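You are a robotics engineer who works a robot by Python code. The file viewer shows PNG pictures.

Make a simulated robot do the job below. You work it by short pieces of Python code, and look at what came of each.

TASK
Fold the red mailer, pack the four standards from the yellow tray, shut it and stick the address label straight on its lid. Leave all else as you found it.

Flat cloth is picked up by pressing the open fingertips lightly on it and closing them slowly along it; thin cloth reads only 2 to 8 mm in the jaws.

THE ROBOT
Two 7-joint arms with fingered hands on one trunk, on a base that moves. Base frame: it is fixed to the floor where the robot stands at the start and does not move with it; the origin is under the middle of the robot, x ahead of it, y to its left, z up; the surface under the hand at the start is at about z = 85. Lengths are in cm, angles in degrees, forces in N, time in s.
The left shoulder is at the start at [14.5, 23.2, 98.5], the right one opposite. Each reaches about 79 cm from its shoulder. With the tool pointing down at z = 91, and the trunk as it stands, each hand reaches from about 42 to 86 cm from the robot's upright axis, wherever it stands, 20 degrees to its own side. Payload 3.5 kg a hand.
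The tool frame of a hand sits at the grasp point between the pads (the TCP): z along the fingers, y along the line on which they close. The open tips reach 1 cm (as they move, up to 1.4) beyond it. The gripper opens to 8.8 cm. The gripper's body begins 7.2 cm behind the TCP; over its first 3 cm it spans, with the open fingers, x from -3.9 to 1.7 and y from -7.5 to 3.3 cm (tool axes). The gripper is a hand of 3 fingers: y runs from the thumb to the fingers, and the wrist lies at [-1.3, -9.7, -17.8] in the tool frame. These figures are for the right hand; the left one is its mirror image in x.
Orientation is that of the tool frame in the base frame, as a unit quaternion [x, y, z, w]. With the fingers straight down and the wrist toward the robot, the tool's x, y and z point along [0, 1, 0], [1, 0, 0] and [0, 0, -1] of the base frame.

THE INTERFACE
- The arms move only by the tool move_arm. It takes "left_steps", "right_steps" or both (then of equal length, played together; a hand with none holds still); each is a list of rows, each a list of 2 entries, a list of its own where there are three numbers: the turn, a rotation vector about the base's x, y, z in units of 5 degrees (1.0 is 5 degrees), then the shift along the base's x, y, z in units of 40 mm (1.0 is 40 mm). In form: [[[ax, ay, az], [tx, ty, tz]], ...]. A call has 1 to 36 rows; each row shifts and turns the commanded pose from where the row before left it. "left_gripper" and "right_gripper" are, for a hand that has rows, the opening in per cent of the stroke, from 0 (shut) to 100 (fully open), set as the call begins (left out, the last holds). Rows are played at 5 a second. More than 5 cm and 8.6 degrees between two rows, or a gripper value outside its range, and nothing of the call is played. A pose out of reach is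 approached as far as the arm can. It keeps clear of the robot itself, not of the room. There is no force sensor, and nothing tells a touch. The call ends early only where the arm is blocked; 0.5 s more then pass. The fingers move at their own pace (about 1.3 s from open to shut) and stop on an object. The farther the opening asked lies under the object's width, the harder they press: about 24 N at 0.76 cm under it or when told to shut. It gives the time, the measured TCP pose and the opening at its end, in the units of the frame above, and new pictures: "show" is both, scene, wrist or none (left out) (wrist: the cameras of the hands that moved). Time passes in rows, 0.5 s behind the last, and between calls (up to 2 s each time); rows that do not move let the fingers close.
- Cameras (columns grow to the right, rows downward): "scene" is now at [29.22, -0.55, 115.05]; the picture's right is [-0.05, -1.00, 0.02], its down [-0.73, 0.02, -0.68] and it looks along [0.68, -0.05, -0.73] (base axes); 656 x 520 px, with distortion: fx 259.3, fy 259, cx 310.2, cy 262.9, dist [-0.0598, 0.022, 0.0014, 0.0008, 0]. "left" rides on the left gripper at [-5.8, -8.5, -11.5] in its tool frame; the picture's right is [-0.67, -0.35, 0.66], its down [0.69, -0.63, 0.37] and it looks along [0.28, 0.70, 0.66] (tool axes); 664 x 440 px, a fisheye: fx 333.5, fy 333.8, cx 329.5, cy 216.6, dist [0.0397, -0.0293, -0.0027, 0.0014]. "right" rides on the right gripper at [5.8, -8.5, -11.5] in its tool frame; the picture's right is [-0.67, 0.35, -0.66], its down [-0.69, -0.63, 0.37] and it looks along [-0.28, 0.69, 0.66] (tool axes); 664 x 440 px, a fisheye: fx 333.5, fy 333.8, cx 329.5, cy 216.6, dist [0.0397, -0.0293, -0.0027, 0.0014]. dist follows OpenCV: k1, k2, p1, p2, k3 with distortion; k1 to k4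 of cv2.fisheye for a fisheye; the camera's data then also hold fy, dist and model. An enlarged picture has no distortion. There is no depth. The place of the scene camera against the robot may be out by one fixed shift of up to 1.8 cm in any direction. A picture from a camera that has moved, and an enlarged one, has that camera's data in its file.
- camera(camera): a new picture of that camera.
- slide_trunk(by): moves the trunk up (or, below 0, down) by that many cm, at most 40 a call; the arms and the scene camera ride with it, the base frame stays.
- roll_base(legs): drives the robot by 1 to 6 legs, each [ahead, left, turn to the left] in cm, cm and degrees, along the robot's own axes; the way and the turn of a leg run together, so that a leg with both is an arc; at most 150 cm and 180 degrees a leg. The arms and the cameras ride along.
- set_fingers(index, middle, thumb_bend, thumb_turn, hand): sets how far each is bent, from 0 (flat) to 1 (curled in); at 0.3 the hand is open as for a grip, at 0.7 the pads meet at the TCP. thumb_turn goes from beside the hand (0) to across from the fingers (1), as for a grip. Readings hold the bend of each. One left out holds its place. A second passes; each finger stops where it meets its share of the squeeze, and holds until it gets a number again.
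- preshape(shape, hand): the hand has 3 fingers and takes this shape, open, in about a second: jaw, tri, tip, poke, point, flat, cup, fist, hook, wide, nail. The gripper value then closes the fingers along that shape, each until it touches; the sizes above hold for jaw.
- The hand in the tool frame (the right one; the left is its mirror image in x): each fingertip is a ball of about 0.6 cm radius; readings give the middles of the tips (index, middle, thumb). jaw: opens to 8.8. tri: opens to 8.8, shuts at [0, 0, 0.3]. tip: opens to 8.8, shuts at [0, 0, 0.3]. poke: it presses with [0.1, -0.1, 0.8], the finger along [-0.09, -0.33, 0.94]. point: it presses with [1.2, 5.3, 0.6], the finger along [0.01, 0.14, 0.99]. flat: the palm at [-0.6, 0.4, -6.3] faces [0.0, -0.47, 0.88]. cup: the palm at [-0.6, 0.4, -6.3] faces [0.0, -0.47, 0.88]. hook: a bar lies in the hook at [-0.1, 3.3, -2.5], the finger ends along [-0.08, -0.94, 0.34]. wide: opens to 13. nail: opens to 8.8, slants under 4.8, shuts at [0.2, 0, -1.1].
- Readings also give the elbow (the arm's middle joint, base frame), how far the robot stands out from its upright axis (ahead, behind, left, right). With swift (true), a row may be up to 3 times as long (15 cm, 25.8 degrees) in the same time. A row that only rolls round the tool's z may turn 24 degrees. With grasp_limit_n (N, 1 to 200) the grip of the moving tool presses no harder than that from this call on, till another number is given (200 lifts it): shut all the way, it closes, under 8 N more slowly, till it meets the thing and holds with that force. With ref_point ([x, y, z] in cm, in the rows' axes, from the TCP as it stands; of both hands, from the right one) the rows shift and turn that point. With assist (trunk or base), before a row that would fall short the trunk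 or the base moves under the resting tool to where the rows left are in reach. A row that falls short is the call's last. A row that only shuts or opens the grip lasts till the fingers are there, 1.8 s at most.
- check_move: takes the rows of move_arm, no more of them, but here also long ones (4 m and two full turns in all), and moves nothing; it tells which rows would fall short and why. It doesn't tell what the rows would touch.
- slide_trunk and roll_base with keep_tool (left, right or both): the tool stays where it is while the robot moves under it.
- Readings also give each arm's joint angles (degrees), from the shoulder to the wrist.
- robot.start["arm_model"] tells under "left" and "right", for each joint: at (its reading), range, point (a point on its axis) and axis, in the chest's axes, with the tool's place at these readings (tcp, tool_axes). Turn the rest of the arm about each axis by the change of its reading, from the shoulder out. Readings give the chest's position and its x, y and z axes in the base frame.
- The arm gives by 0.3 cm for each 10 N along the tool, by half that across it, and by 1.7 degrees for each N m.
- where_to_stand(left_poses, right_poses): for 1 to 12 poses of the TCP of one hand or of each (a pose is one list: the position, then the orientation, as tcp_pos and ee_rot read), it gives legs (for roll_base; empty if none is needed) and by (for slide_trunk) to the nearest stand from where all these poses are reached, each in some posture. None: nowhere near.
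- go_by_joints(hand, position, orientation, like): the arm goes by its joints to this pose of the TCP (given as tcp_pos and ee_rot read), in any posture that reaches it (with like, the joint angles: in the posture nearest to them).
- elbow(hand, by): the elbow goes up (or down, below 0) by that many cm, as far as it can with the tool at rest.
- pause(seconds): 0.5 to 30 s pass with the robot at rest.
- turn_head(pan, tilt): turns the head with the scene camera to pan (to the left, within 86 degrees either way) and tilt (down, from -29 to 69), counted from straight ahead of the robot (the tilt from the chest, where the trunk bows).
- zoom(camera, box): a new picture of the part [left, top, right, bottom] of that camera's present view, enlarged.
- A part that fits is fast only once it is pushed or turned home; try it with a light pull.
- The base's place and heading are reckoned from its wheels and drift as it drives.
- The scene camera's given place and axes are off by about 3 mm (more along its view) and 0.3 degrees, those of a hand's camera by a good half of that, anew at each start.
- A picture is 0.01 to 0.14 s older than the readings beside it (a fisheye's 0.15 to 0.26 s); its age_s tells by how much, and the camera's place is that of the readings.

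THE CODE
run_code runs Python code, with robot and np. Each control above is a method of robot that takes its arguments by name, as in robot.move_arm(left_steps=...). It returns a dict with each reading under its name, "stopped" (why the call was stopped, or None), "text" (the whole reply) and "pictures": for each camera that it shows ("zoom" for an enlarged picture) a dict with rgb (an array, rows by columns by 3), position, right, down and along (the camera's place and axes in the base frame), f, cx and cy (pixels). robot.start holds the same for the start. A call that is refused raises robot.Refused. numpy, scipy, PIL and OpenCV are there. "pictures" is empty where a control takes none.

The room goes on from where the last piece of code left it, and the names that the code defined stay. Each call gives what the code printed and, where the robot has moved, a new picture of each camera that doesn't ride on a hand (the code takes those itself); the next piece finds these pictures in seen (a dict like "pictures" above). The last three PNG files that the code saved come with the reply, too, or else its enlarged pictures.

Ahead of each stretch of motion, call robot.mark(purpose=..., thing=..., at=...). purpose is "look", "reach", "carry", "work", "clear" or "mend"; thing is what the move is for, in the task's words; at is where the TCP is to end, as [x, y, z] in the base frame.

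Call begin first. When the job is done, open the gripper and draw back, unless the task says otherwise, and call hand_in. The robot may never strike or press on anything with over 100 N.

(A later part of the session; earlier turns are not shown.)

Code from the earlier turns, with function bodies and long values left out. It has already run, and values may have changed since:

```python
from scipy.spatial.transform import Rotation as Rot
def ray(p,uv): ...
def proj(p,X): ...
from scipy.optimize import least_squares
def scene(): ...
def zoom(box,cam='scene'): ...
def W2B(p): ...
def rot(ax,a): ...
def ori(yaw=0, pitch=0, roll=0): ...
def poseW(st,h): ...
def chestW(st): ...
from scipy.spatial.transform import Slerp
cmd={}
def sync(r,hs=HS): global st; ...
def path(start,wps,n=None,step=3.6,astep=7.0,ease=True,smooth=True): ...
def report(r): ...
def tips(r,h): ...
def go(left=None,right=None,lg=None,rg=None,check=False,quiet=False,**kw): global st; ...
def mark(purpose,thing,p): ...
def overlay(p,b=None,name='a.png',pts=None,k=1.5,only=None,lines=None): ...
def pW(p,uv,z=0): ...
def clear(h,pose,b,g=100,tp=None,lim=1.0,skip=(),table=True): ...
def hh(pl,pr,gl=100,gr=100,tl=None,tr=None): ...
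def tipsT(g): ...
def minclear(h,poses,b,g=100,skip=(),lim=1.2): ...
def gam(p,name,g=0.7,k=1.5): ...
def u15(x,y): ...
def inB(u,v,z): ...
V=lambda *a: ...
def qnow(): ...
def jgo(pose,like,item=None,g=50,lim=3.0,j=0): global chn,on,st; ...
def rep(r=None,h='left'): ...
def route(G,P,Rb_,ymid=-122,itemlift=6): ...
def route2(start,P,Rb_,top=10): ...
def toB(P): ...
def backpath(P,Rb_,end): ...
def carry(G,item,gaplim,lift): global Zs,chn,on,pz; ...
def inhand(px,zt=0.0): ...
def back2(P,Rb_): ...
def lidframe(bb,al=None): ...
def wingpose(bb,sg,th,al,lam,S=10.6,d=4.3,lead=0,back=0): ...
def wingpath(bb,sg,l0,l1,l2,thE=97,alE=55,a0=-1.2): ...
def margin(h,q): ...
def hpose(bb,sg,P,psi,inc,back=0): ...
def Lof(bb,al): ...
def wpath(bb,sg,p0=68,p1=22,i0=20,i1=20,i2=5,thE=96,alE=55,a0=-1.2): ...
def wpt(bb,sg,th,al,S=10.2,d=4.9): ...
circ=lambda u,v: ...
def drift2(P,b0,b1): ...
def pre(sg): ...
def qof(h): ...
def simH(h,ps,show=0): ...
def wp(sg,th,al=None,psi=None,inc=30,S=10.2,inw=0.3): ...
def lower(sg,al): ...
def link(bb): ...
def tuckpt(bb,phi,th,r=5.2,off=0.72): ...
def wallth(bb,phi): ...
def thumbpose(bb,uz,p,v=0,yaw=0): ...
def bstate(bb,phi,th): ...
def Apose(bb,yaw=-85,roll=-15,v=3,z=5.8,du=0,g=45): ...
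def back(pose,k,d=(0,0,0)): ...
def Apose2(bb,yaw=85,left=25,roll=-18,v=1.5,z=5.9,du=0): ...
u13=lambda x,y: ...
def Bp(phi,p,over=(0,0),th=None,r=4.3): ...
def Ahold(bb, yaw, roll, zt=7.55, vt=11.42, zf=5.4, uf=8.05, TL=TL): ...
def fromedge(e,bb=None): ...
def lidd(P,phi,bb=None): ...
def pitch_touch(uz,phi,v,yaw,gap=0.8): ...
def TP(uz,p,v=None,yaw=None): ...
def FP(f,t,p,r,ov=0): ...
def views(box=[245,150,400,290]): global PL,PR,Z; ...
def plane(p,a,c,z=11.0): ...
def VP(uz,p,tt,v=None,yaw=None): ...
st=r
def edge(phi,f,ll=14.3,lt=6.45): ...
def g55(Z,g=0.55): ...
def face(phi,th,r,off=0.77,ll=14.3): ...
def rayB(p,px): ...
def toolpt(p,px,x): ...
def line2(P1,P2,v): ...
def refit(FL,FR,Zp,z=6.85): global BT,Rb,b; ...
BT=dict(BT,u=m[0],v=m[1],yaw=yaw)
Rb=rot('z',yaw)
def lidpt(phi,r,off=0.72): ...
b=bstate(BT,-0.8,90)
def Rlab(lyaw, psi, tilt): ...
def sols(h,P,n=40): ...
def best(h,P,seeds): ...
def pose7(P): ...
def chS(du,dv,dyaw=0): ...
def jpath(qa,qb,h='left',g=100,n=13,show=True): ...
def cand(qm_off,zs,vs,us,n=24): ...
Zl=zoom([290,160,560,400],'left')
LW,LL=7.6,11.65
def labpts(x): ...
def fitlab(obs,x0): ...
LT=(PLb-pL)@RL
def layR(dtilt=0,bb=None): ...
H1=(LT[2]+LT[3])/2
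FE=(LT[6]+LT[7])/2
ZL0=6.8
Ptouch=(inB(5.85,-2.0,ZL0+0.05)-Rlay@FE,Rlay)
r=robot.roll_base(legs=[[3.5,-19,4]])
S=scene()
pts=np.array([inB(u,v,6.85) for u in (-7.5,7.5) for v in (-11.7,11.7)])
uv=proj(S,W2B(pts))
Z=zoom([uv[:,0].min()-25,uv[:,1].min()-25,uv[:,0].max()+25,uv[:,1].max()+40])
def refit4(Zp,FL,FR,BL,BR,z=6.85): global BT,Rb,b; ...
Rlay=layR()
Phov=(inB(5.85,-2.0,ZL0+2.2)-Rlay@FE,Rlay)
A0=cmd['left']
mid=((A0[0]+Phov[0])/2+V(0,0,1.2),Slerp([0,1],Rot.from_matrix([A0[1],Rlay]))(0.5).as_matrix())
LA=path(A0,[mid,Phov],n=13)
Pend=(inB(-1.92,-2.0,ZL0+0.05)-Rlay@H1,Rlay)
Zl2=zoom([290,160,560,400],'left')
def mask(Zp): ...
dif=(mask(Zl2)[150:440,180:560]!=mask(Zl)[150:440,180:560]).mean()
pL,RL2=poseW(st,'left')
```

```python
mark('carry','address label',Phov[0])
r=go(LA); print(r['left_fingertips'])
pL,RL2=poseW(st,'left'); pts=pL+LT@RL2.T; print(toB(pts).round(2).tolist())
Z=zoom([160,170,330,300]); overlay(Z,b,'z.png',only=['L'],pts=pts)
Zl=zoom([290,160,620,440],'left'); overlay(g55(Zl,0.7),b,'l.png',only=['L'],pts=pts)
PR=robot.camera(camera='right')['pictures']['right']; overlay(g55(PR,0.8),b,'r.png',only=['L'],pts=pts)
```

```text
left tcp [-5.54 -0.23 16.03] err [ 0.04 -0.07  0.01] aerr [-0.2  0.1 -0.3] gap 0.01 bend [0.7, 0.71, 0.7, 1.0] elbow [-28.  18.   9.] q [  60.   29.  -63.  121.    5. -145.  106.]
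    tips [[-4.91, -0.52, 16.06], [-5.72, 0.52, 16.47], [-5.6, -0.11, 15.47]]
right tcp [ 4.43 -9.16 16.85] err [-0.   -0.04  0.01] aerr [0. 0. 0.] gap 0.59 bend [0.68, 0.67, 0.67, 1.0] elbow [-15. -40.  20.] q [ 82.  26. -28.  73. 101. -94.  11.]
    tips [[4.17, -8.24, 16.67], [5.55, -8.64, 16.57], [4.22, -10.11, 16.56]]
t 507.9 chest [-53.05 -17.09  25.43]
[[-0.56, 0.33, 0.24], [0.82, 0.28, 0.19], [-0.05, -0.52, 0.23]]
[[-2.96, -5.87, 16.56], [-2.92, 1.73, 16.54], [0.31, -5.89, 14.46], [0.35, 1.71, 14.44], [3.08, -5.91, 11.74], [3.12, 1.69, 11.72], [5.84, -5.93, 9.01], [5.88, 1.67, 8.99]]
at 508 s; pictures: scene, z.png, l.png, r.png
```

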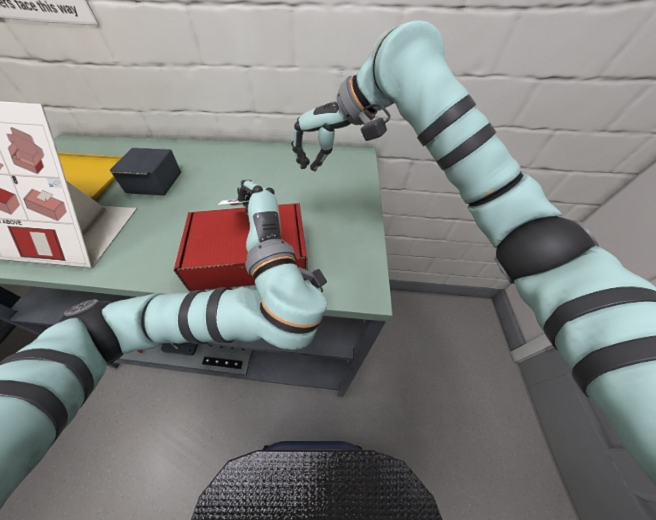

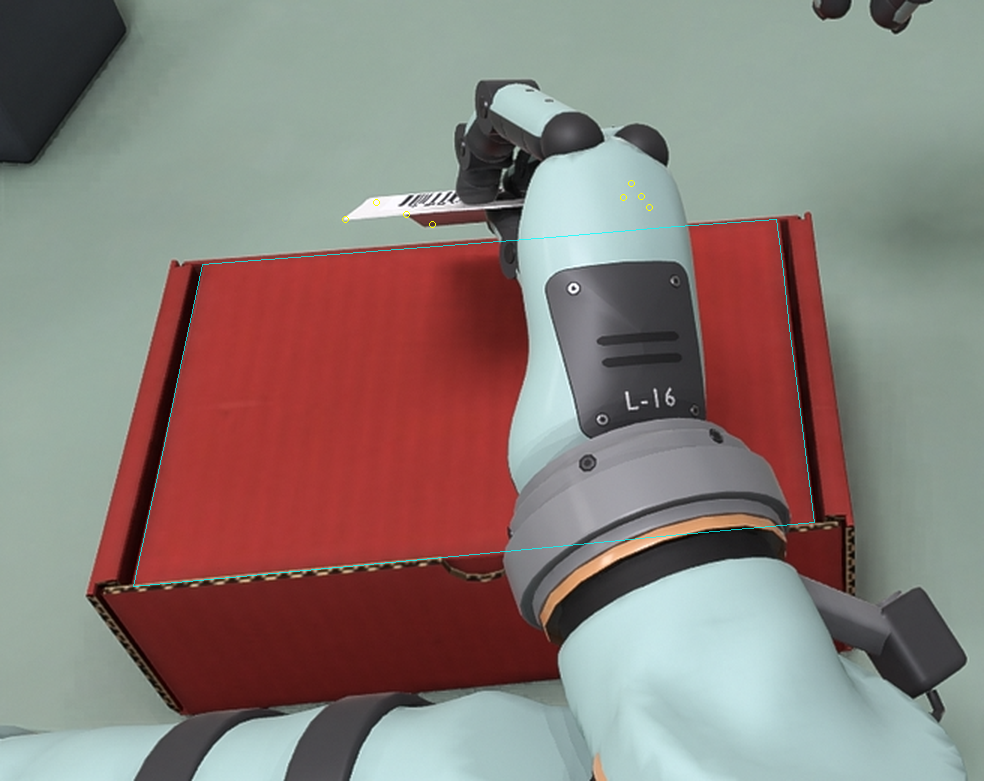

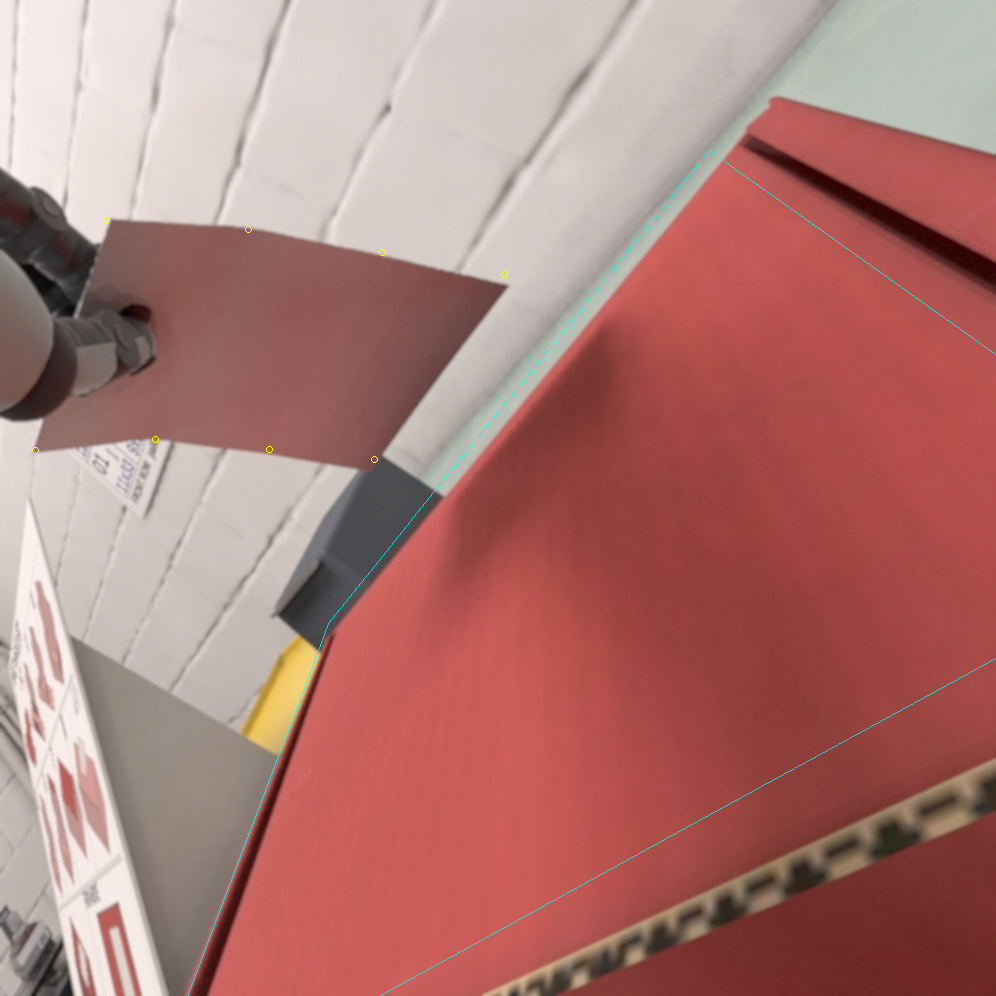

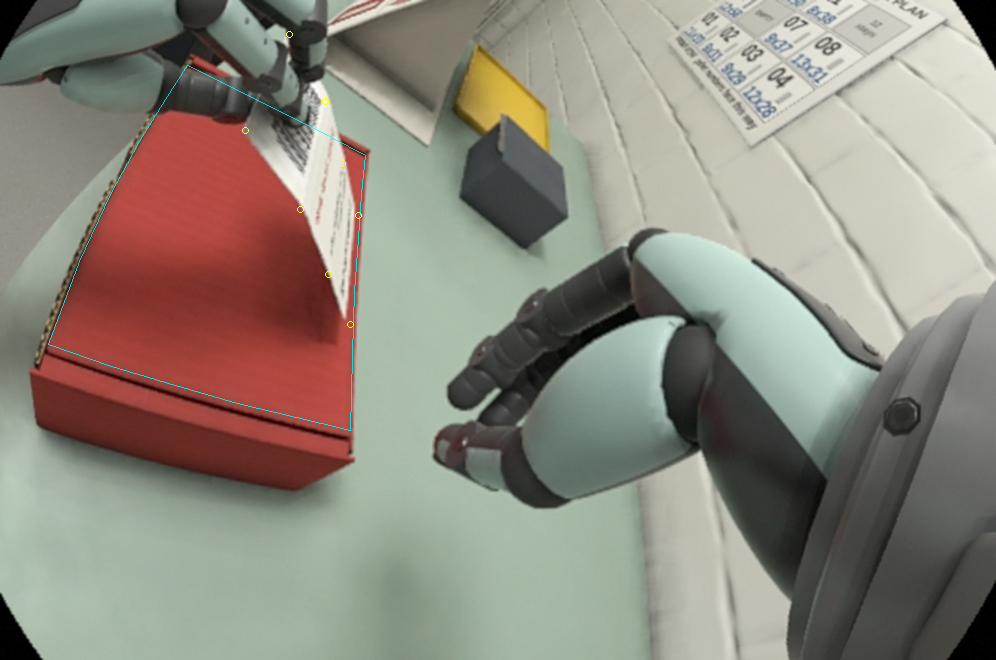

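```python
Zr=zoom([10,20,260,330],'right'); gam(Zr,'r.png',0.75,1.5)
Zl=zoom([290,160,620,440],'left'); gam(Zl,'l.png',0.7,1.5)
Z=zoom([165,175,320,295]); gam(Z,'z.png',0.8,1.5)
```

```text
at 508 s; pictures: r.png, l.png, z.png
```

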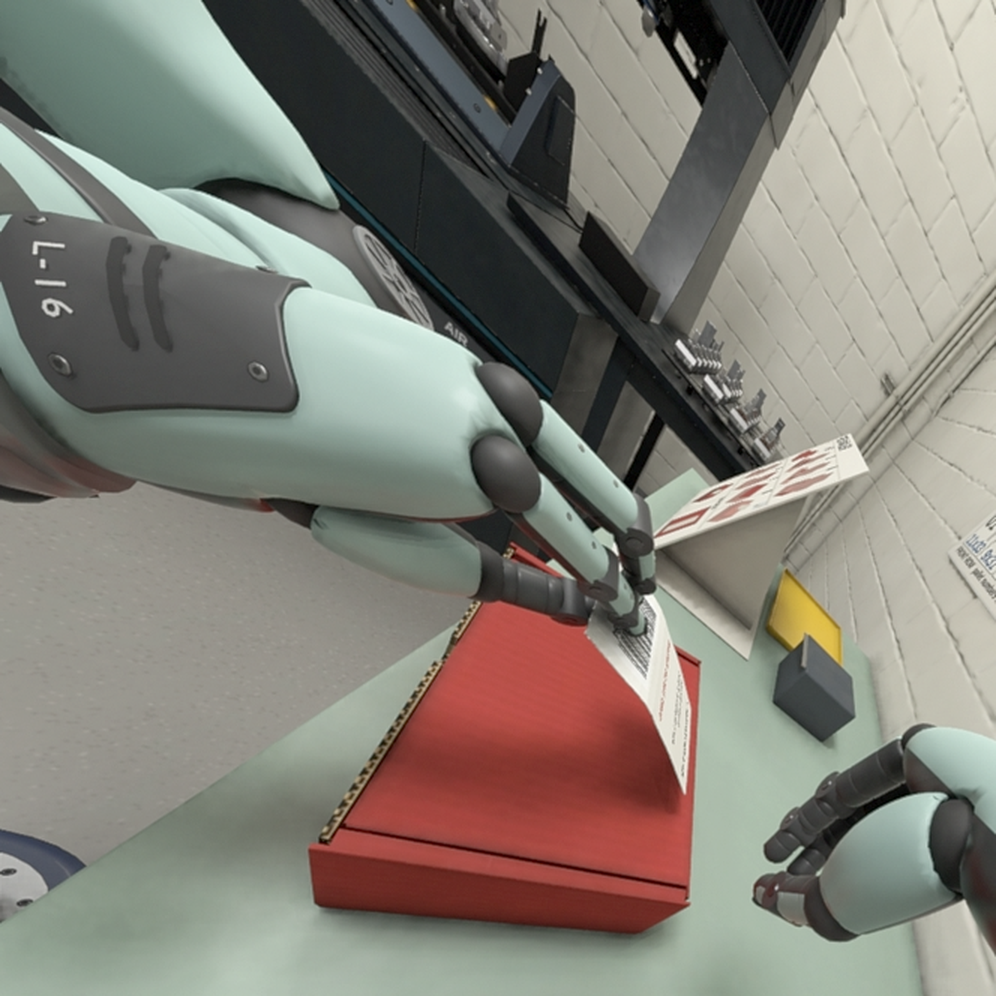

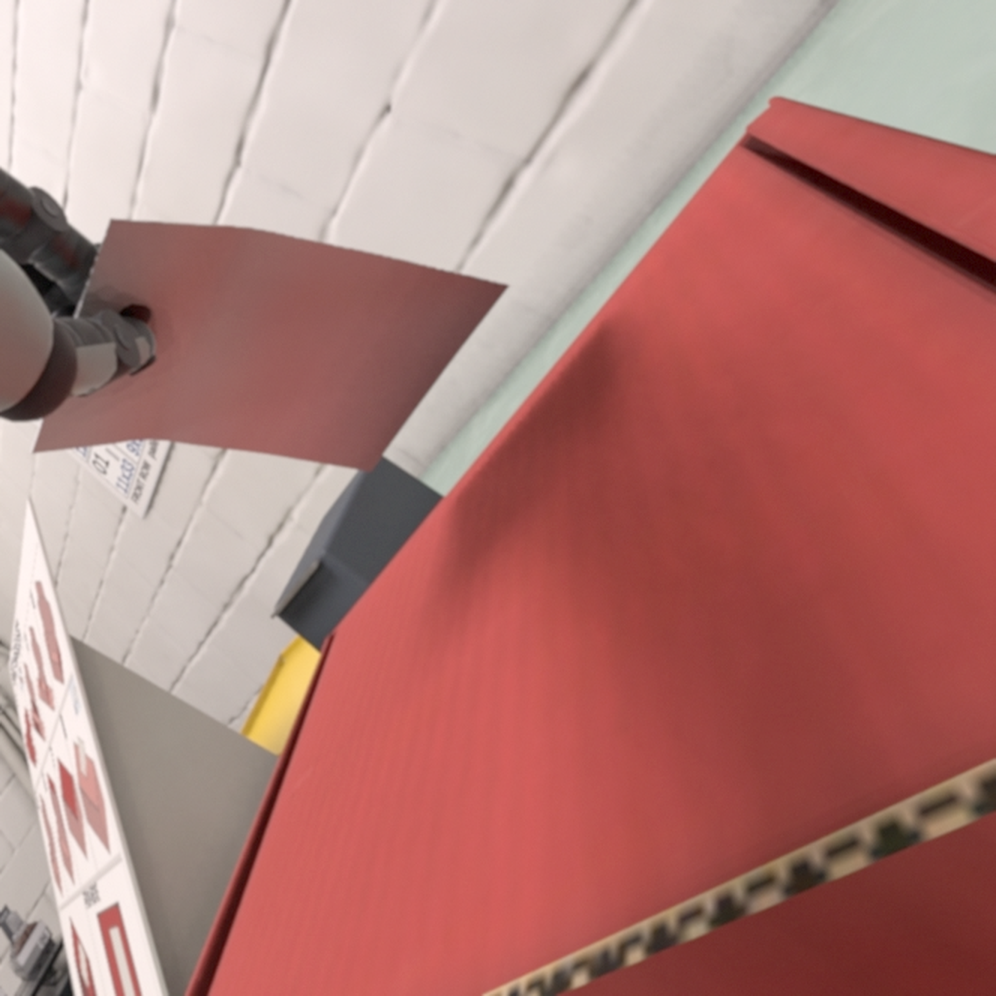

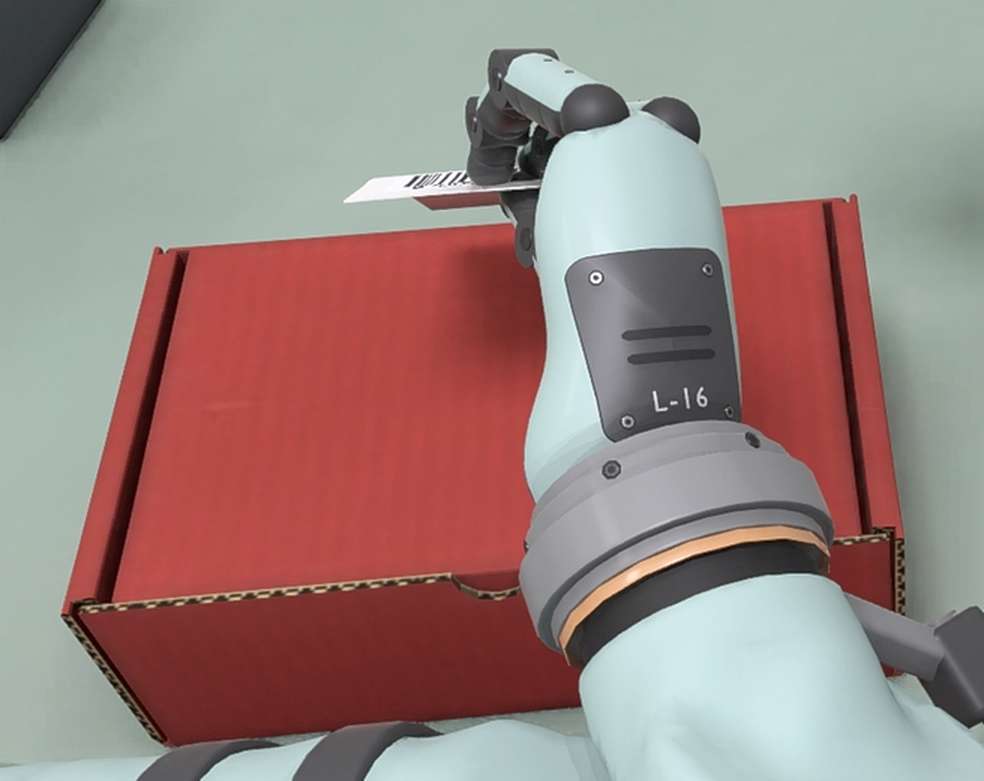

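```python
def camadj(p,d):
    q=dict(p); Rr=Rot.from_rotvec(np.radians(d[3:])).as_matrix()
    q['position']=np.array(p['position'])+d[:3]
    for k in ('right','down','along'): q[k]=Rr@np.array(p[k])
    return q
CB={'FL':(-7.5,11.69,6.85),'FR':(-7.5,-11.69,6.85),'BL':(7.5,11.69,6.85),'BR':(7.5,-11.69,6.85),'FRb':(-7.45,-11.6,-0.35),'BRb':(7.45,-11.6,-0.35),'FLb':(-7.45,11.6,-0.35)}
def joint(cams,lobs,bobs,x0):
    def f(x):
        P=np.array([inB(*p) for p in labpts(x[:8])]); res=[]
        C=[camadj(c,x[8+6*i:14+6*i]) for i,c in enumerate(cams)]
        for ci,i,px,w in lobs: c=C[ci]; res+=list((proj(c,W2B(P[i]))[0]-u15(*px))/c['f']*np.linalg.norm(W2B(P[i])-c['position'])*w)
        for ci,k,px,w in bobs: c=C[ci]; X=inB(*CB[k]); res+=list((proj(c,W2B(X))[0]-u15(*px))/c['f']*np.linalg.norm(W2B(X)-c['position'])*w)
        for i in range(len(cams)): res+=list(x[8+6*i:11+6*i]*0.08)+list(x[11+6*i:14+6*i]*0.08)
        return np.array(res+list(0.002*(x[6:8]-x0[6:8])))
    s=least_squares(f,np.r_[x0,np.zeros(6*len(cams))]); print('res',np.abs(s.fun).max().round(2),'lab',s.x[:8].round(2),'cams',s.x[8:].round(2)); return s.x
lobs=[(0,0,(110,219),1),(0,2,(252,228),.4),(0,6,(508,286),1),(0,7,(372,471),1),(0,3,(160,440),.4),(0,1,(34,452),1),(1,0,(586,634),1),(1,2,(642,705),.4),(1,6,(684,795),1),(1,7,(695,708),.7),(2,1,(344,202),1),(2,3,(372,179),.7),(2,7,(432,211),1)]
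bobs=[(0,'BR',(775,98),1),(0,'BL',(327,636),.4),(1,'FR',(309,847),1),(1,'BR',(689,904),1),(1,'BL',(701,662),1),(1,'FL',(511,544),1),(1,'FRb',(315,903),.5),(1,'BRb',(640,932),.5),(2,'FL',(63,615),1),(2,'FR',(905,539),1),(2,'BL',(157,248),1),(2,'BR',(855,194),1),(2,'FLb',(166,745),.5)]
xj=joint([Zl,Zr,Z],lobs,bobs,np.array([-2.9,-2.07,16.5,0,0,32.6,11.7,0.3])); print(labpts(xj[:8]).round(2))
```

```text
res 0.2 lab [-2.86 -2.   16.57  0.2   1.05 31.79 -1.   31.39] cams [ 0.33  0.03  0.05 -0.11 -0.52  0.47  0.34  0.01 -0.19  0.36  0.16  0.58  0.23 -0.21  0.26  0.08  0.33  0.31]
[[-2.85 -5.8  16.5 ]
 [-2.88  1.8  16.64]
 [ 0.45 -5.75 14.46]
 [ 0.42  1.85 14.6 ]
 [ 3.79 -5.7  12.47]
 [ 3.76  1.9  12.61]
 [ 5.6  -5.63  9.04]
 [ 5.57  1.97  9.18]]
at 508 s; pictures: none, as the robot has not moved
```

```python
Zr2=zoom([140,40,270,230],'right'); gam(Zr2,'r.png',0.8,1.5)
```

```text
at 508 s; pictures: r.png
```

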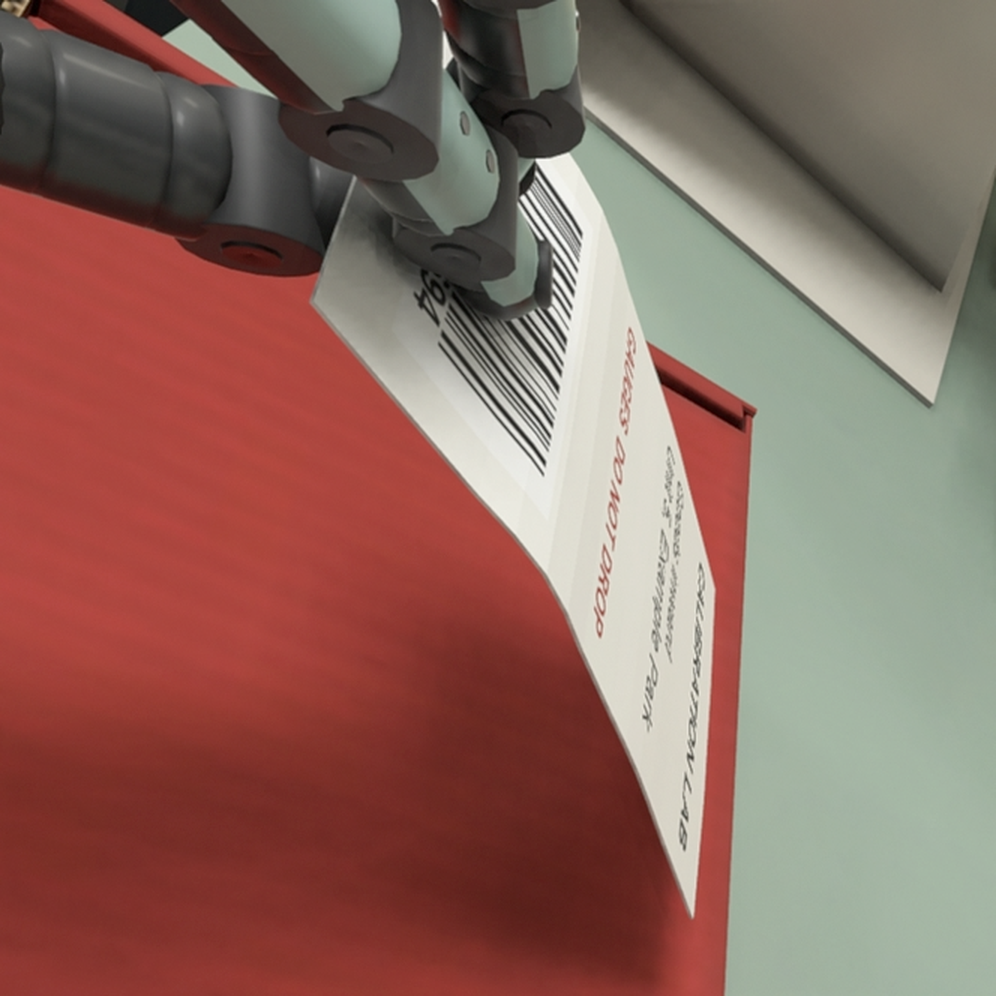

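```python
def labpts(x):
    R=rot('z',x[3])@rot('u',x[4]); p=V(*x[:3]); out=[]; l1=x[7]; L2=LL-l1
    for k,(l,a) in enumerate(((l1,x[5]),(L2/2,x[5]+x[6]),(L2/2,x[5]+x[6]),(0,0))):
        out+=[p-R[:,1]*LW/2,p+R[:,1]*LW/2]; p=p+R@rot('v',a)@V(l,0,0)
    return np.array(out)
def re(px,A,Bc): # pixel of zoom A in zoom B
    d=ray(A,u15(*px))[0]; return tuple((proj(Bc,np.array(A['position'])+d*30)[0]+.5)*1.5-.5)
lobs=[(0,0,(110,219),1),(0,2,(252,228),.4),(0,6,(508,286),1),(0,7,(372,471),1),(0,3,(160,440),.4),(0,1,(34,452),1),(1,0,re((313,302),Zr2,Zr),1),(1,2,re((547,575),Zr2,Zr),.6),(1,3,re((603,212),Zr2,Zr),.6),(1,6,re((692,917),Zr2,Zr),1),(1,7,re((714,585),Zr2,Zr),1),(2,1,(344,202),1),(2,3,(372,179),.7),(2,7,(432,211),1)]
for LL,LW in ((11.65,7.6),(11.45,7.5),(11.35,7.4)):
    xj=joint([Zl,Zr,Z],lobs,bobs,np.array([-2.9,-2.07,16.5,0,0,32.6,11.7,3.9])); print(LL,labpts(xj[:8])[[0,1,2,3,6,7]].round(2).tolist())
```

```text
res 0.21 lab [-3.01 -2.08 16.72  1.41  0.89 30.48 16.63  4.  ] cams [ 0.19 -0.05  0.25 -0.07 -0.05  0.69  0.31  0.04 -0.11  0.24  0.07  0.55  0.23 -0.25  0.23  0.1   0.31  0.36]
11.65 [[-2.91, -5.88, 16.66], [-3.1, 1.72, 16.78], [0.53, -5.77, 14.63], [0.34, 1.83, 14.75], [5.73, -5.55, 9.03], [5.55, 2.05, 9.14]]
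res 0.19 lab [-2.94 -2.08 16.65  1.06  0.9  30.67 16.43  3.9 ] cams [ 0.27  0.05  0.25 -0.03 -0.04  0.45  0.33  0.04 -0.15  0.3   0.12  0.56  0.25 -0.44  0.2   0.28  0.31  0.43]
11.45 [[-2.87, -5.83, 16.59], [-3.01, 1.66, 16.71], [0.48, -5.74, 14.6], [0.34, 1.76, 14.72], [5.62, -5.56, 9.07], [5.48, 1.94, 9.19]]
res 0.18 lab [-2.92 -2.1  16.62  0.95  0.94 30.71 16.38  3.85] cams [ 0.31  0.14  0.29  0.01  0.1   0.23  0.33  0.05 -0.17  0.3   0.14  0.57  0.26 -0.62  0.16  0.45  0.31  0.51]
11.35 [[-2.86, -5.8, 16.56], [-2.98, 1.6, 16.68], [0.45, -5.71, 14.59], [0.33, 1.69, 14.71], [5.56, -5.54, 9.1], [5.43, 1.86, 9.22]]
at 508 s; pictures: none, as the robot has not moved
```

```python
LL,LW=11.5,7.5
xj=joint([Zl,Zr,Z],lobs,bobs,np.array([-2.9,-2.07,16.5,0,0,32.6,11.7,3.9]))
Pw=np.array([inB(*p) for p in labpts(xj[:8])]); pc,Rc=cmd['left']; LT=(Pw-pc)@Rc     # label in the commanded tool frame
K=(LT[2]+LT[3])/2; FE=(LT[6]+LT[7])/2
Rlay=Rb@rot('u',-0.9)@rot('z',-0.85)@Rb.T@Rc
d=toB(Rlay@(K-FE)+inB(0,0,0)); rad=np.hypot(d[0],d[2]); a0=np.degrees(np.arctan2(d[2],-d[0])); print(d.round(2),rad,a0)
def lay(a,up=0): return (inB(5.8-rad*np.cos(np.radians(a)),-2.0,6.83+up+rad*np.sin(np.radians(a)))-Rlay@K,Rlay)
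L1=path(cmd['left'],[lay(a0,0.9),lay(a0)],n=4); L2=[lay(a) for a in np.linspace(a0,0.3,10)[1:]]; L2.insert(-1,lay(2.5))
LA=L1+L2
print(toB(LA[-1][0]).round(2),clear('left',LA[-1],dict(b,z=-0.35),0,tp=st['left_fingertips'],lim=1.2)); simH('left',LA)
mark('carry','address label',LA[-1][0])
r=go(LA); print(r['left_fingertips'],toB(tips(r,'left')).round(2).tolist())
Z=zoom([165,175,320,295]); gam(Z,'z.png',0.8,1.5)
Zr=zoom([60,70,260,270],'right'); gam(Zr,'r.png',0.75,1.5)
PL=robot.camera(camera='left')['pictures']['left']; gam(PL,'l.png',0.7,1.5)
```

```text
res 0.2 lab [-2.96 -2.09 16.67  1.18  0.91 30.59 16.51  3.92] cams [ 0.25  0.04  0.27 -0.03  0.02  0.46  0.32  0.04 -0.14  0.27  0.11  0.56  0.24 -0.43  0.2   0.27  0.31  0.43]
[-5.16 -0.03  5.55] 7.575915101715113 47.106004699651905
[-3.97 -2.36  8.22] {'th/F': 0.35, 'idxtip/L': 0.89, 'th/L': 0.3, 'thtip/L': 0.28, 'th/T': 0.39}
left 14 err 0.0 margin 19 dq 1.0 card 19.8 end [  52.   28.  -70.  117.   -3. -144.  115.]
left tcp [-7.7  -0.58  8.24] err [0.01 0.06 0.02] aerr [0.3 0.2 0.1] gap 0.01 bend [0.71, 0.71, 0.7, 1.0] elbow [-31.  18.   5.] q [  52.   28.  -70.  116.   -4. -144.  115.]
    tips [[-7.08, -0.87, 8.27], [-7.88, 0.18, 8.67], [-7.89, -0.43, 7.68]]
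right tcp [ 4.42 -9.17 16.85] err [-0.01 -0.05  0.01] aerr [ 0.1 -0.1 -0. ] gap 0.59 bend [0.68, 0.67, 0.67, 1.0] elbow [-15. -40.  19.] q [ 81.  26. -28.  73. 101. -94.  11.]
    tips [[4.16, -8.24, 16.68], [5.54, -8.64, 16.57], [4.22, -10.12, 16.56]]
t 511.1 chest [-53.19 -17.1   25.52]
[[-0.56, 0.33, 0.24], [0.82, 0.28, 0.19], [0.04, -0.59, 0.16]] [[-3.41, -2.74, 8.27], [-3.94, -1.53, 8.67], [-4.09, -2.12, 7.68]]
at 511 s; pictures: scene, z.png, r.png, l.png
```

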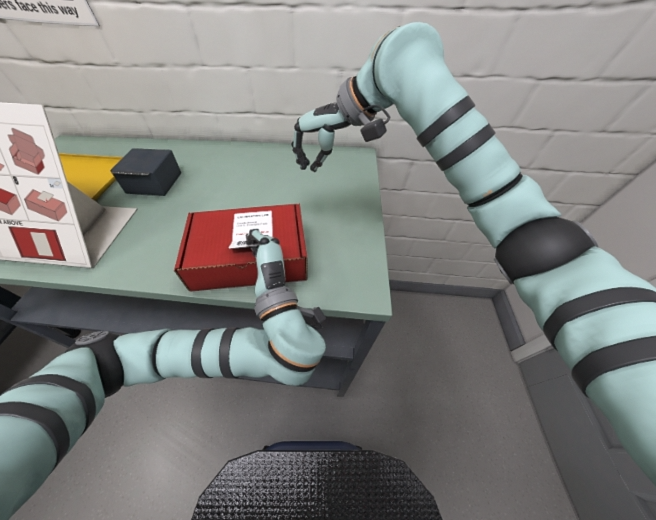

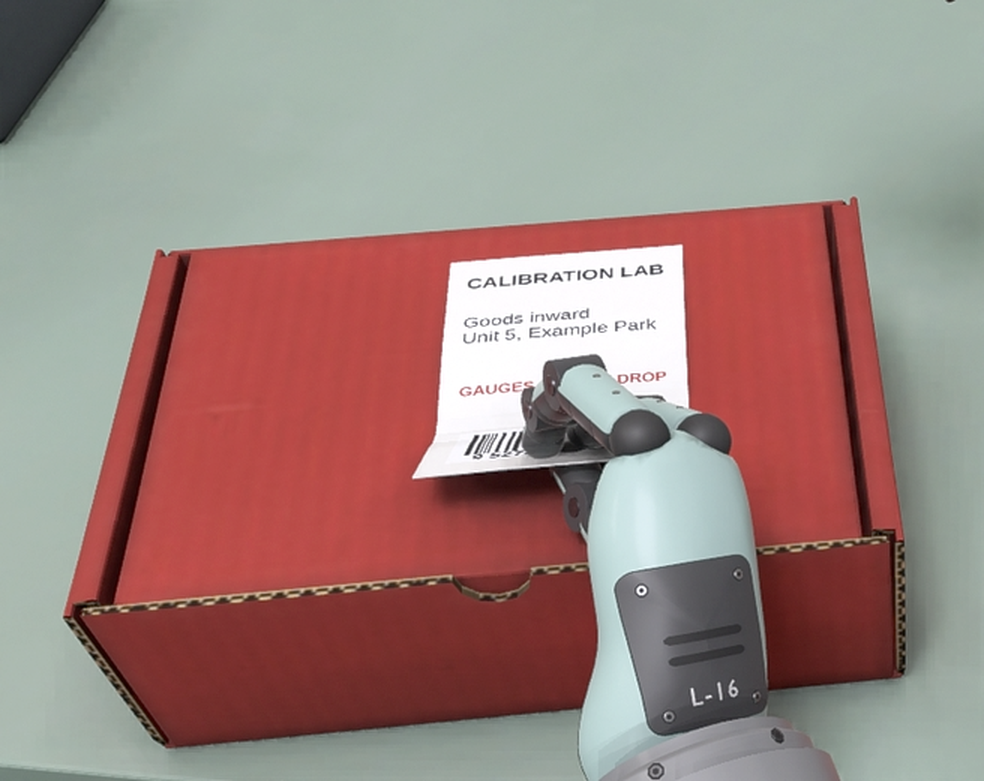

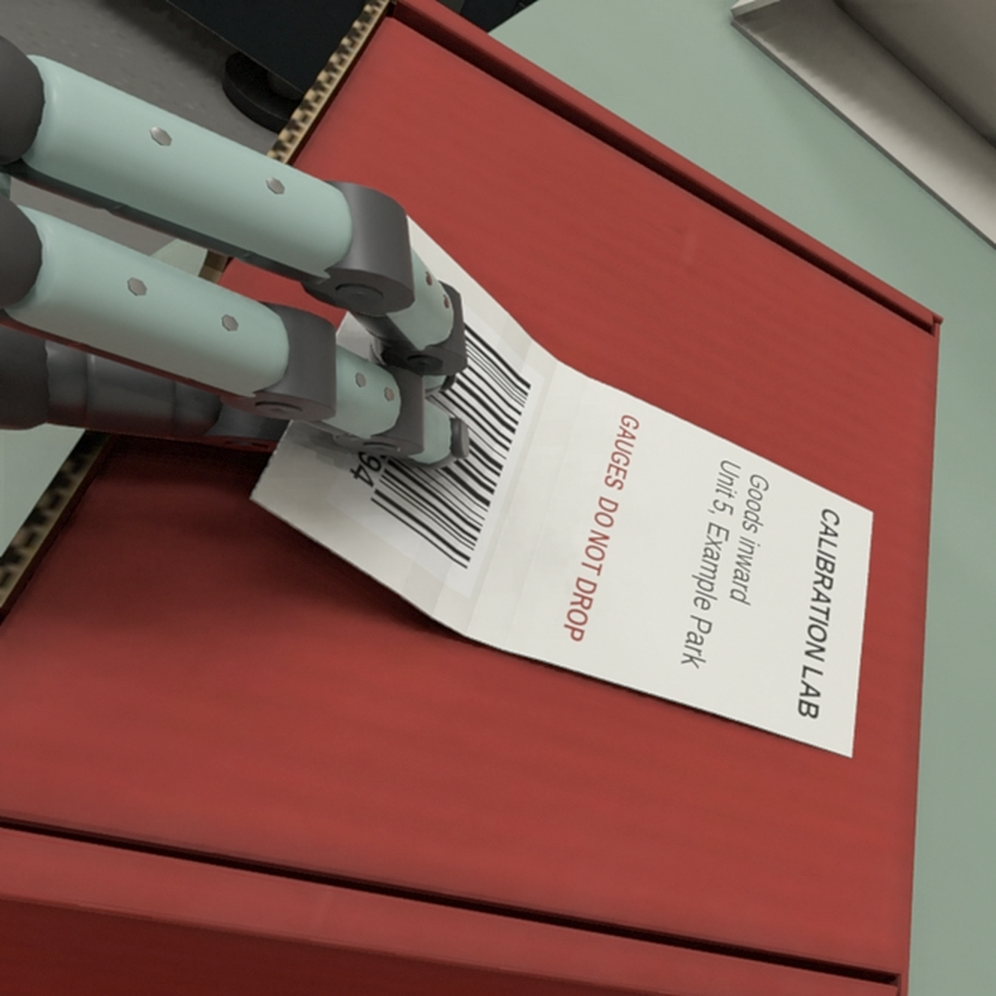

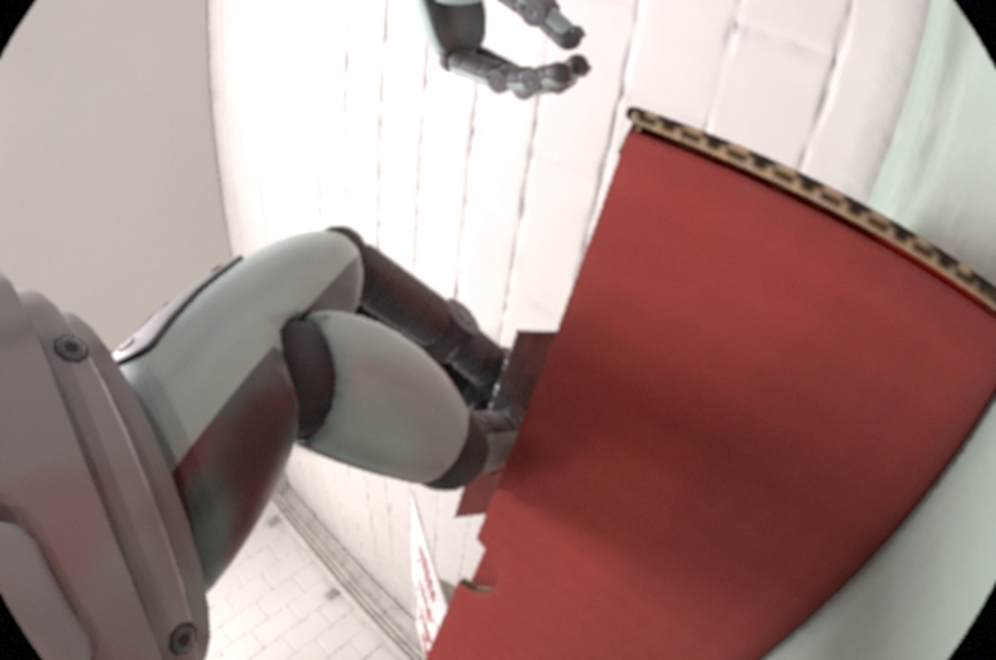

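```python
refit4(Z,(64,618),(905,542),(158,251),(856,198))
def ang(p,q): d=q-p; return round(float(np.degrees(np.arctan2(d[1],d[0]))),2)
P={k:toB(pW(Z,u15(*px),z)) for k,px,z in [('FL',(450,262),6.85),('FR',(682,244),6.85),('L1',(438,415),6.78),('R1',(689,402),6.78),('lBL',(190,251),6.85),('lBR',(823,203),6.85)]}
print({k:v.round(2)[:2].tolist() for k,v in P.items()}); print('far edge',ang(P['FR'],P['FL'])-90,'sides',ang(P['L1'],P['FL']),ang(P['R1'],P['FR']),'lid back',ang(P['lBR'],P['lBL'])-90)
P={k:toB(pW(Zr,u15(*px),z)) for k,px,z in [('FL',(873,513),6.85),('FR',(852,757),6.85),('L1',(590,378),6.78),('R1',(520,655),6.78),('bL',(937,338),6.85),('bR',(903,975),6.85),('r0',(0,828),6.7),('r1',(895,985),6.85)]}
print({k:v.round(2)[:2].tolist() for k,v in P.items()}); print('far edge',ang(P['FR'],P['FL'])-90,'sides',ang(P['L1'],P['FL']),ang(P['R1'],P['FR']),'lid back',ang(P['bR'],P['bL'])-90,'wall',ang(P['r0'],P['r1']))
```

```text
shift [-0.07 -0.05] yaw 13.36 13.41 size 23.37 15.12
{'FL': [5.89, 1.98], 'FR': [5.9, -5.67], 'L1': [-0.96, 1.94], 'R1': [-1.29, -5.7], 'lBL': [7.43, 10.62], 'lBR': [7.43, -10.52]}
far edge 0.030000000000001137 sides 0.31 0.21 lid back 0.0
{'FL': [5.84, 1.87], 'FR': [5.82, -5.78], 'L1': [-1.17, 1.99], 'R1': [-0.95, -5.77], 'bL': [7.5, 10.49], 'bR': [7.38, -10.71], 'r0': [-6.13, -10.89], 'r1': [7.21, -10.97]}
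far edge -0.09999999999999432 sides -0.94 -0.05 lid back -0.29999999999999716 wall -0.31
at 511 s; pictures: none, as the robot has not moved
```

```python
VL=-1.9
def lidz(u): return 6.85-0.25*(7.2-u)/14.3
def SP(u,dz,hd=78,v=VL):
    R=ori(BT['yaw']+hd,0); return (inB(u,v,lidz(u)+0.65+dz)-R@V(-0.1,0,0.3),R)
Ap=poseW(st,'left')
B0=cmd['right']; Rm=Slerp([0,1],Rot.from_matrix([B0[1],SP(0,0)[1]]))
R1=path(B0,[(inB(2.6,-5.5,12.0),Rm(0.75).as_matrix()),SP(0.5,1.6),SP(0.2,0.3)],n=9)
R2=[SP(0.2,-0.1),SP(0.2,-0.28),SP(0.2,-0.28)]+[SP(u,-0.26) for u in (0.7,1.5,2.3,3.1,3.8,4.2)]
RB=R1+R2
print([hh(Ap,P,0,35) for P in RB[4::3]],toB(RB[-1][0]+tipsT(35)@RB[-1][1].T).round(2).tolist(),toB(RB[10][0]+tipsT(35)@RB[10][1].T).round(2).tolist())
simH('right',RB,4); go(right=RB+path(RB[-1],[SP(0,1.5),SP(-4.4,0)],n=6),check=True)
```

```text
[(np.float64(5.7), 'idx', 'idxtip'), (np.float64(2.0), 'idx', 'th'), (np.float64(1.7), 'idx', 'th'), (np.float64(2.9), 'idx', 'th'), (np.float64(5.1), 'idx', 'th')] [[4.06, 0.32, 7.17], [5.46, 0.06, 7.12], [3.64, -4.05, 7.27]] [[0.06, 0.32, 7.08], [1.46, 0.06, 7.03], [-0.36, -4.05, 7.18]]
right 18 err 0.0 margin 30 dq 4.0 card 29.4 end [ 86.   7. -35.  51.  99. -92.  -9.]
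    0 [ 4.  -8.3 16.4] [ 82.  25. -29.  72. 102. -95.  10.] [-15. -39.  20.]
    4 [-0.3 -2.7 12.4] [ 83.  16. -34.  68. 102. -96.   5.] [-16. -35.  19.]
    8 [-3.9  0.7  8. ] [ 81.  11. -38.  68.  99. -95.   3.] [-17. -32.  17.]
    12 [-3.5  0.8  7.4] [ 81.  10. -37.  66.  98. -94.   1.] [-17. -32.  17.]
    16 [-0.4  1.6  7.5] [ 85.   7. -35.  53.  99. -92.  -8.] [-17. -30.  19.]
24 rows: every row is in reach
right fingertips at the last pose, as now bent (base frame): [[41.5, -0.6, 92.9], [42.8, -1.1, 92.8], [41.3, -2.3, 93.0]]
at 511 s; pictures: scene
```

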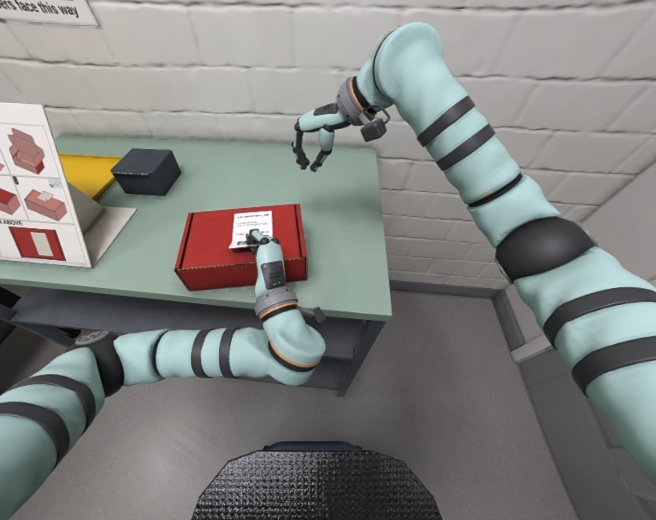

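```python
def SP(u,dz,hd=78,v=VL):
    R=ori(BT['yaw']+hd,1.5); return (inB(u,v,lidz(u)+0.65+dz)-R@V(-0.1,0,0.3),R)
R1=path(B0,[(inB(2.6,-5.5,12.0),Rm(0.75).as_matrix()),SP(0.5,1.6),SP(0.2,0.3)],n=9)+[SP(0.2,-0.05),SP(0.2,-0.25)]
mark('work','address label',R1[-1][0])
r=go(right=R1,rg=35); print(toB(tips(r,'right')).round(2).tolist(),r['right_fingertips'])
Z=zoom([165,175,320,295]); gam(Z,'z.png',0.8,1.5)
Zr=zoom([200,130,480,400],'right'); gam(Zr,'r.png',0.8,1.5)
```

```text
left tcp [-7.68 -0.55  8.22] err [ 0.04  0.08 -0.  ] aerr [0.2 0.1 0.1] gap 0.01 bend [0.71, 0.71, 0.7, 1.0] elbow [-31.  18.   5.] q [  52.   28.  -70.  116.   -4. -144.  115.]
    tips [[-7.05, -0.85, 8.25], [-7.86, 0.2, 8.65], [-7.87, -0.41, 7.65]]
right tcp [-3.97  0.73  7.67] err [-0.03  0.01  0.24] aerr [ 0.1 -0.4 -0.2] gap 3.14 bend [0.56, 0.56, 0.54, 1.0] elbow [-17. -33.  16.] q [ 80.  12. -38.  69.  98. -92.   2.]
    tips [[-4.51, 2.8, 7.42], [-3.16, 2.94, 7.44], [-3.89, -1.47, 7.39]]
t 513.8 chest [-53.24 -17.08  25.52]
[[0.03, 0.27, 7.42], [1.37, 0.09, 7.44], [-0.36, -4.03, 7.39]] [[0.5, 2.07, 0.3], [-0.85, 2.19, 0.3], [-0.03, -2.21, 0.22]]
at 514 s; pictures: scene, z.png, r.png
```

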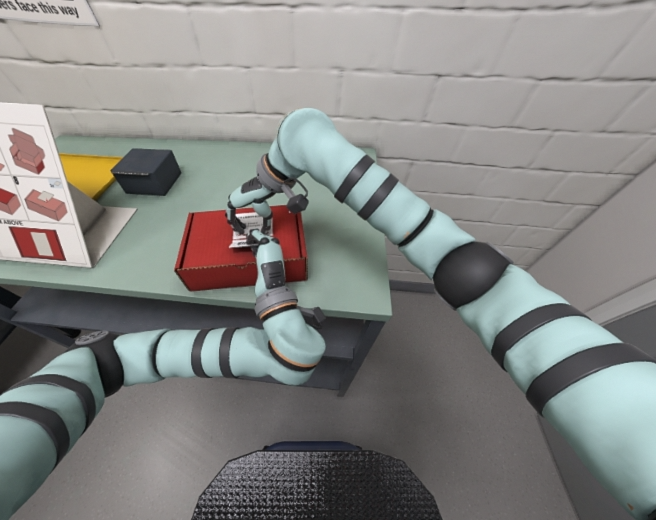

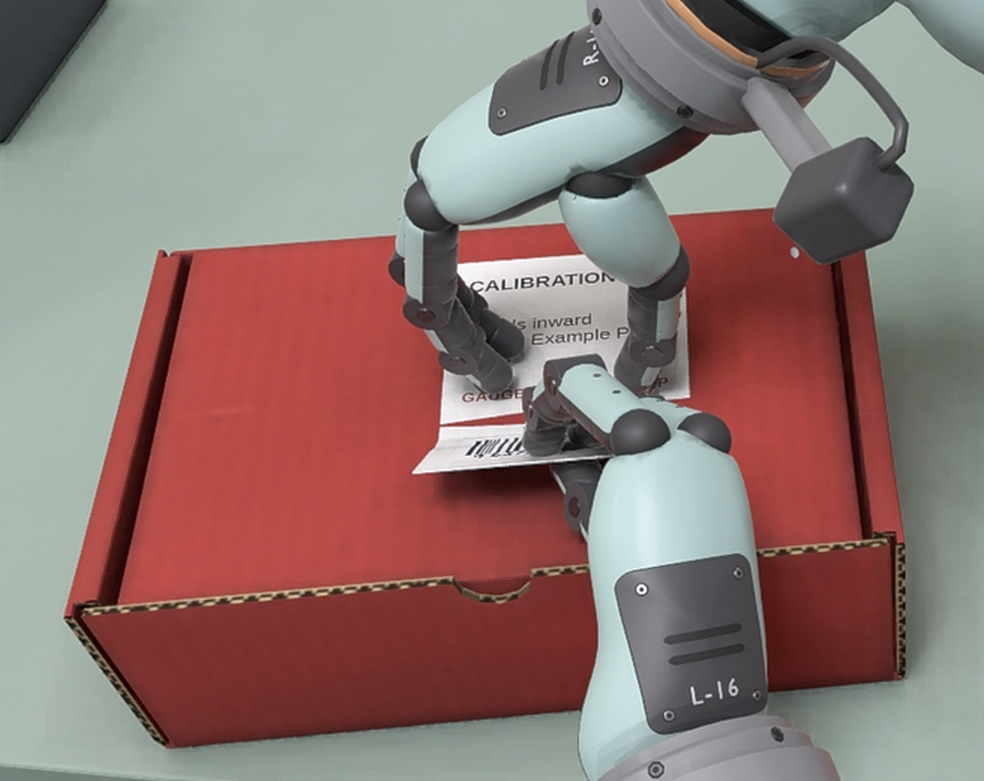

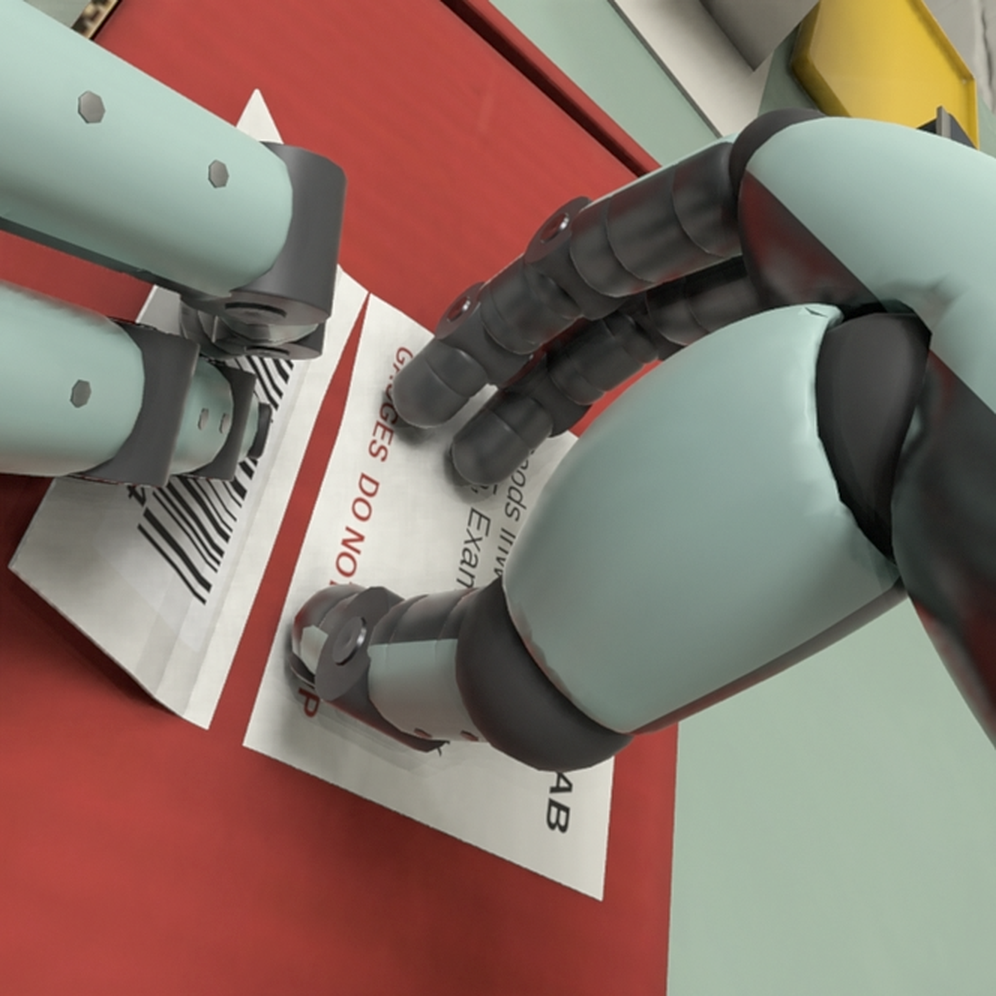

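```python
RB=[SP(0.4,0.6),SP(1.5,1.1),SP(2.9,1.0),SP(3.6,0.4),SP(3.6,-0.05),SP(3.6,-0.22),SP(3.6,-0.22)]
mark('work','address label',RB[-1][0])
r=go(right=RB); print(toB(tips(r,'right')).round(2).tolist(),r['right_fingertips'])
Z=zoom([165,175,320,295]); gam(Z,'z.png',0.8,1.5)
Zr=zoom([130,110,440,400],'right'); gam(Zr,'r.png',0.8,1.5)
```

```text
left tcp [-7.73 -0.56  8.26] err [-0.01  0.07  0.04] aerr [0.2 0.1 0. ] gap 0.01 bend [0.71, 0.71, 0.7, 1.0] elbow [-31.  18.   5.] q [  52.   28.  -70.  116.   -4. -144.  115.]
    tips [[-7.11, -0.86, 8.29], [-7.91, 0.19, 8.69], [-7.92, -0.42, 7.69]]
right tcp [-0.7   1.55  7.73] err [-0.06  0.04  0.21] aerr [ 0.1 -0.  -0.1] gap 2.99 bend [0.56, 0.56, 0.57, 1.0] elbow [-17. -30.  18.] q [ 84.   8. -35.  55.  99. -91.  -8.]
    tips [[-1.24, 3.61, 7.49], [0.1, 3.76, 7.49], [-0.66, -0.64, 7.45]]
t 515.3 chest [-53.29 -16.98  25.52]
[[3.4, 0.3, 7.49], [4.73, 0.13, 7.49], [2.98, -3.97, 7.45]] [[0.5, 2.07, 0.3], [-0.85, 2.19, 0.3], [0.01, -2.19, 0.22]]
at 515 s; pictures: scene, z.png, r.png
```

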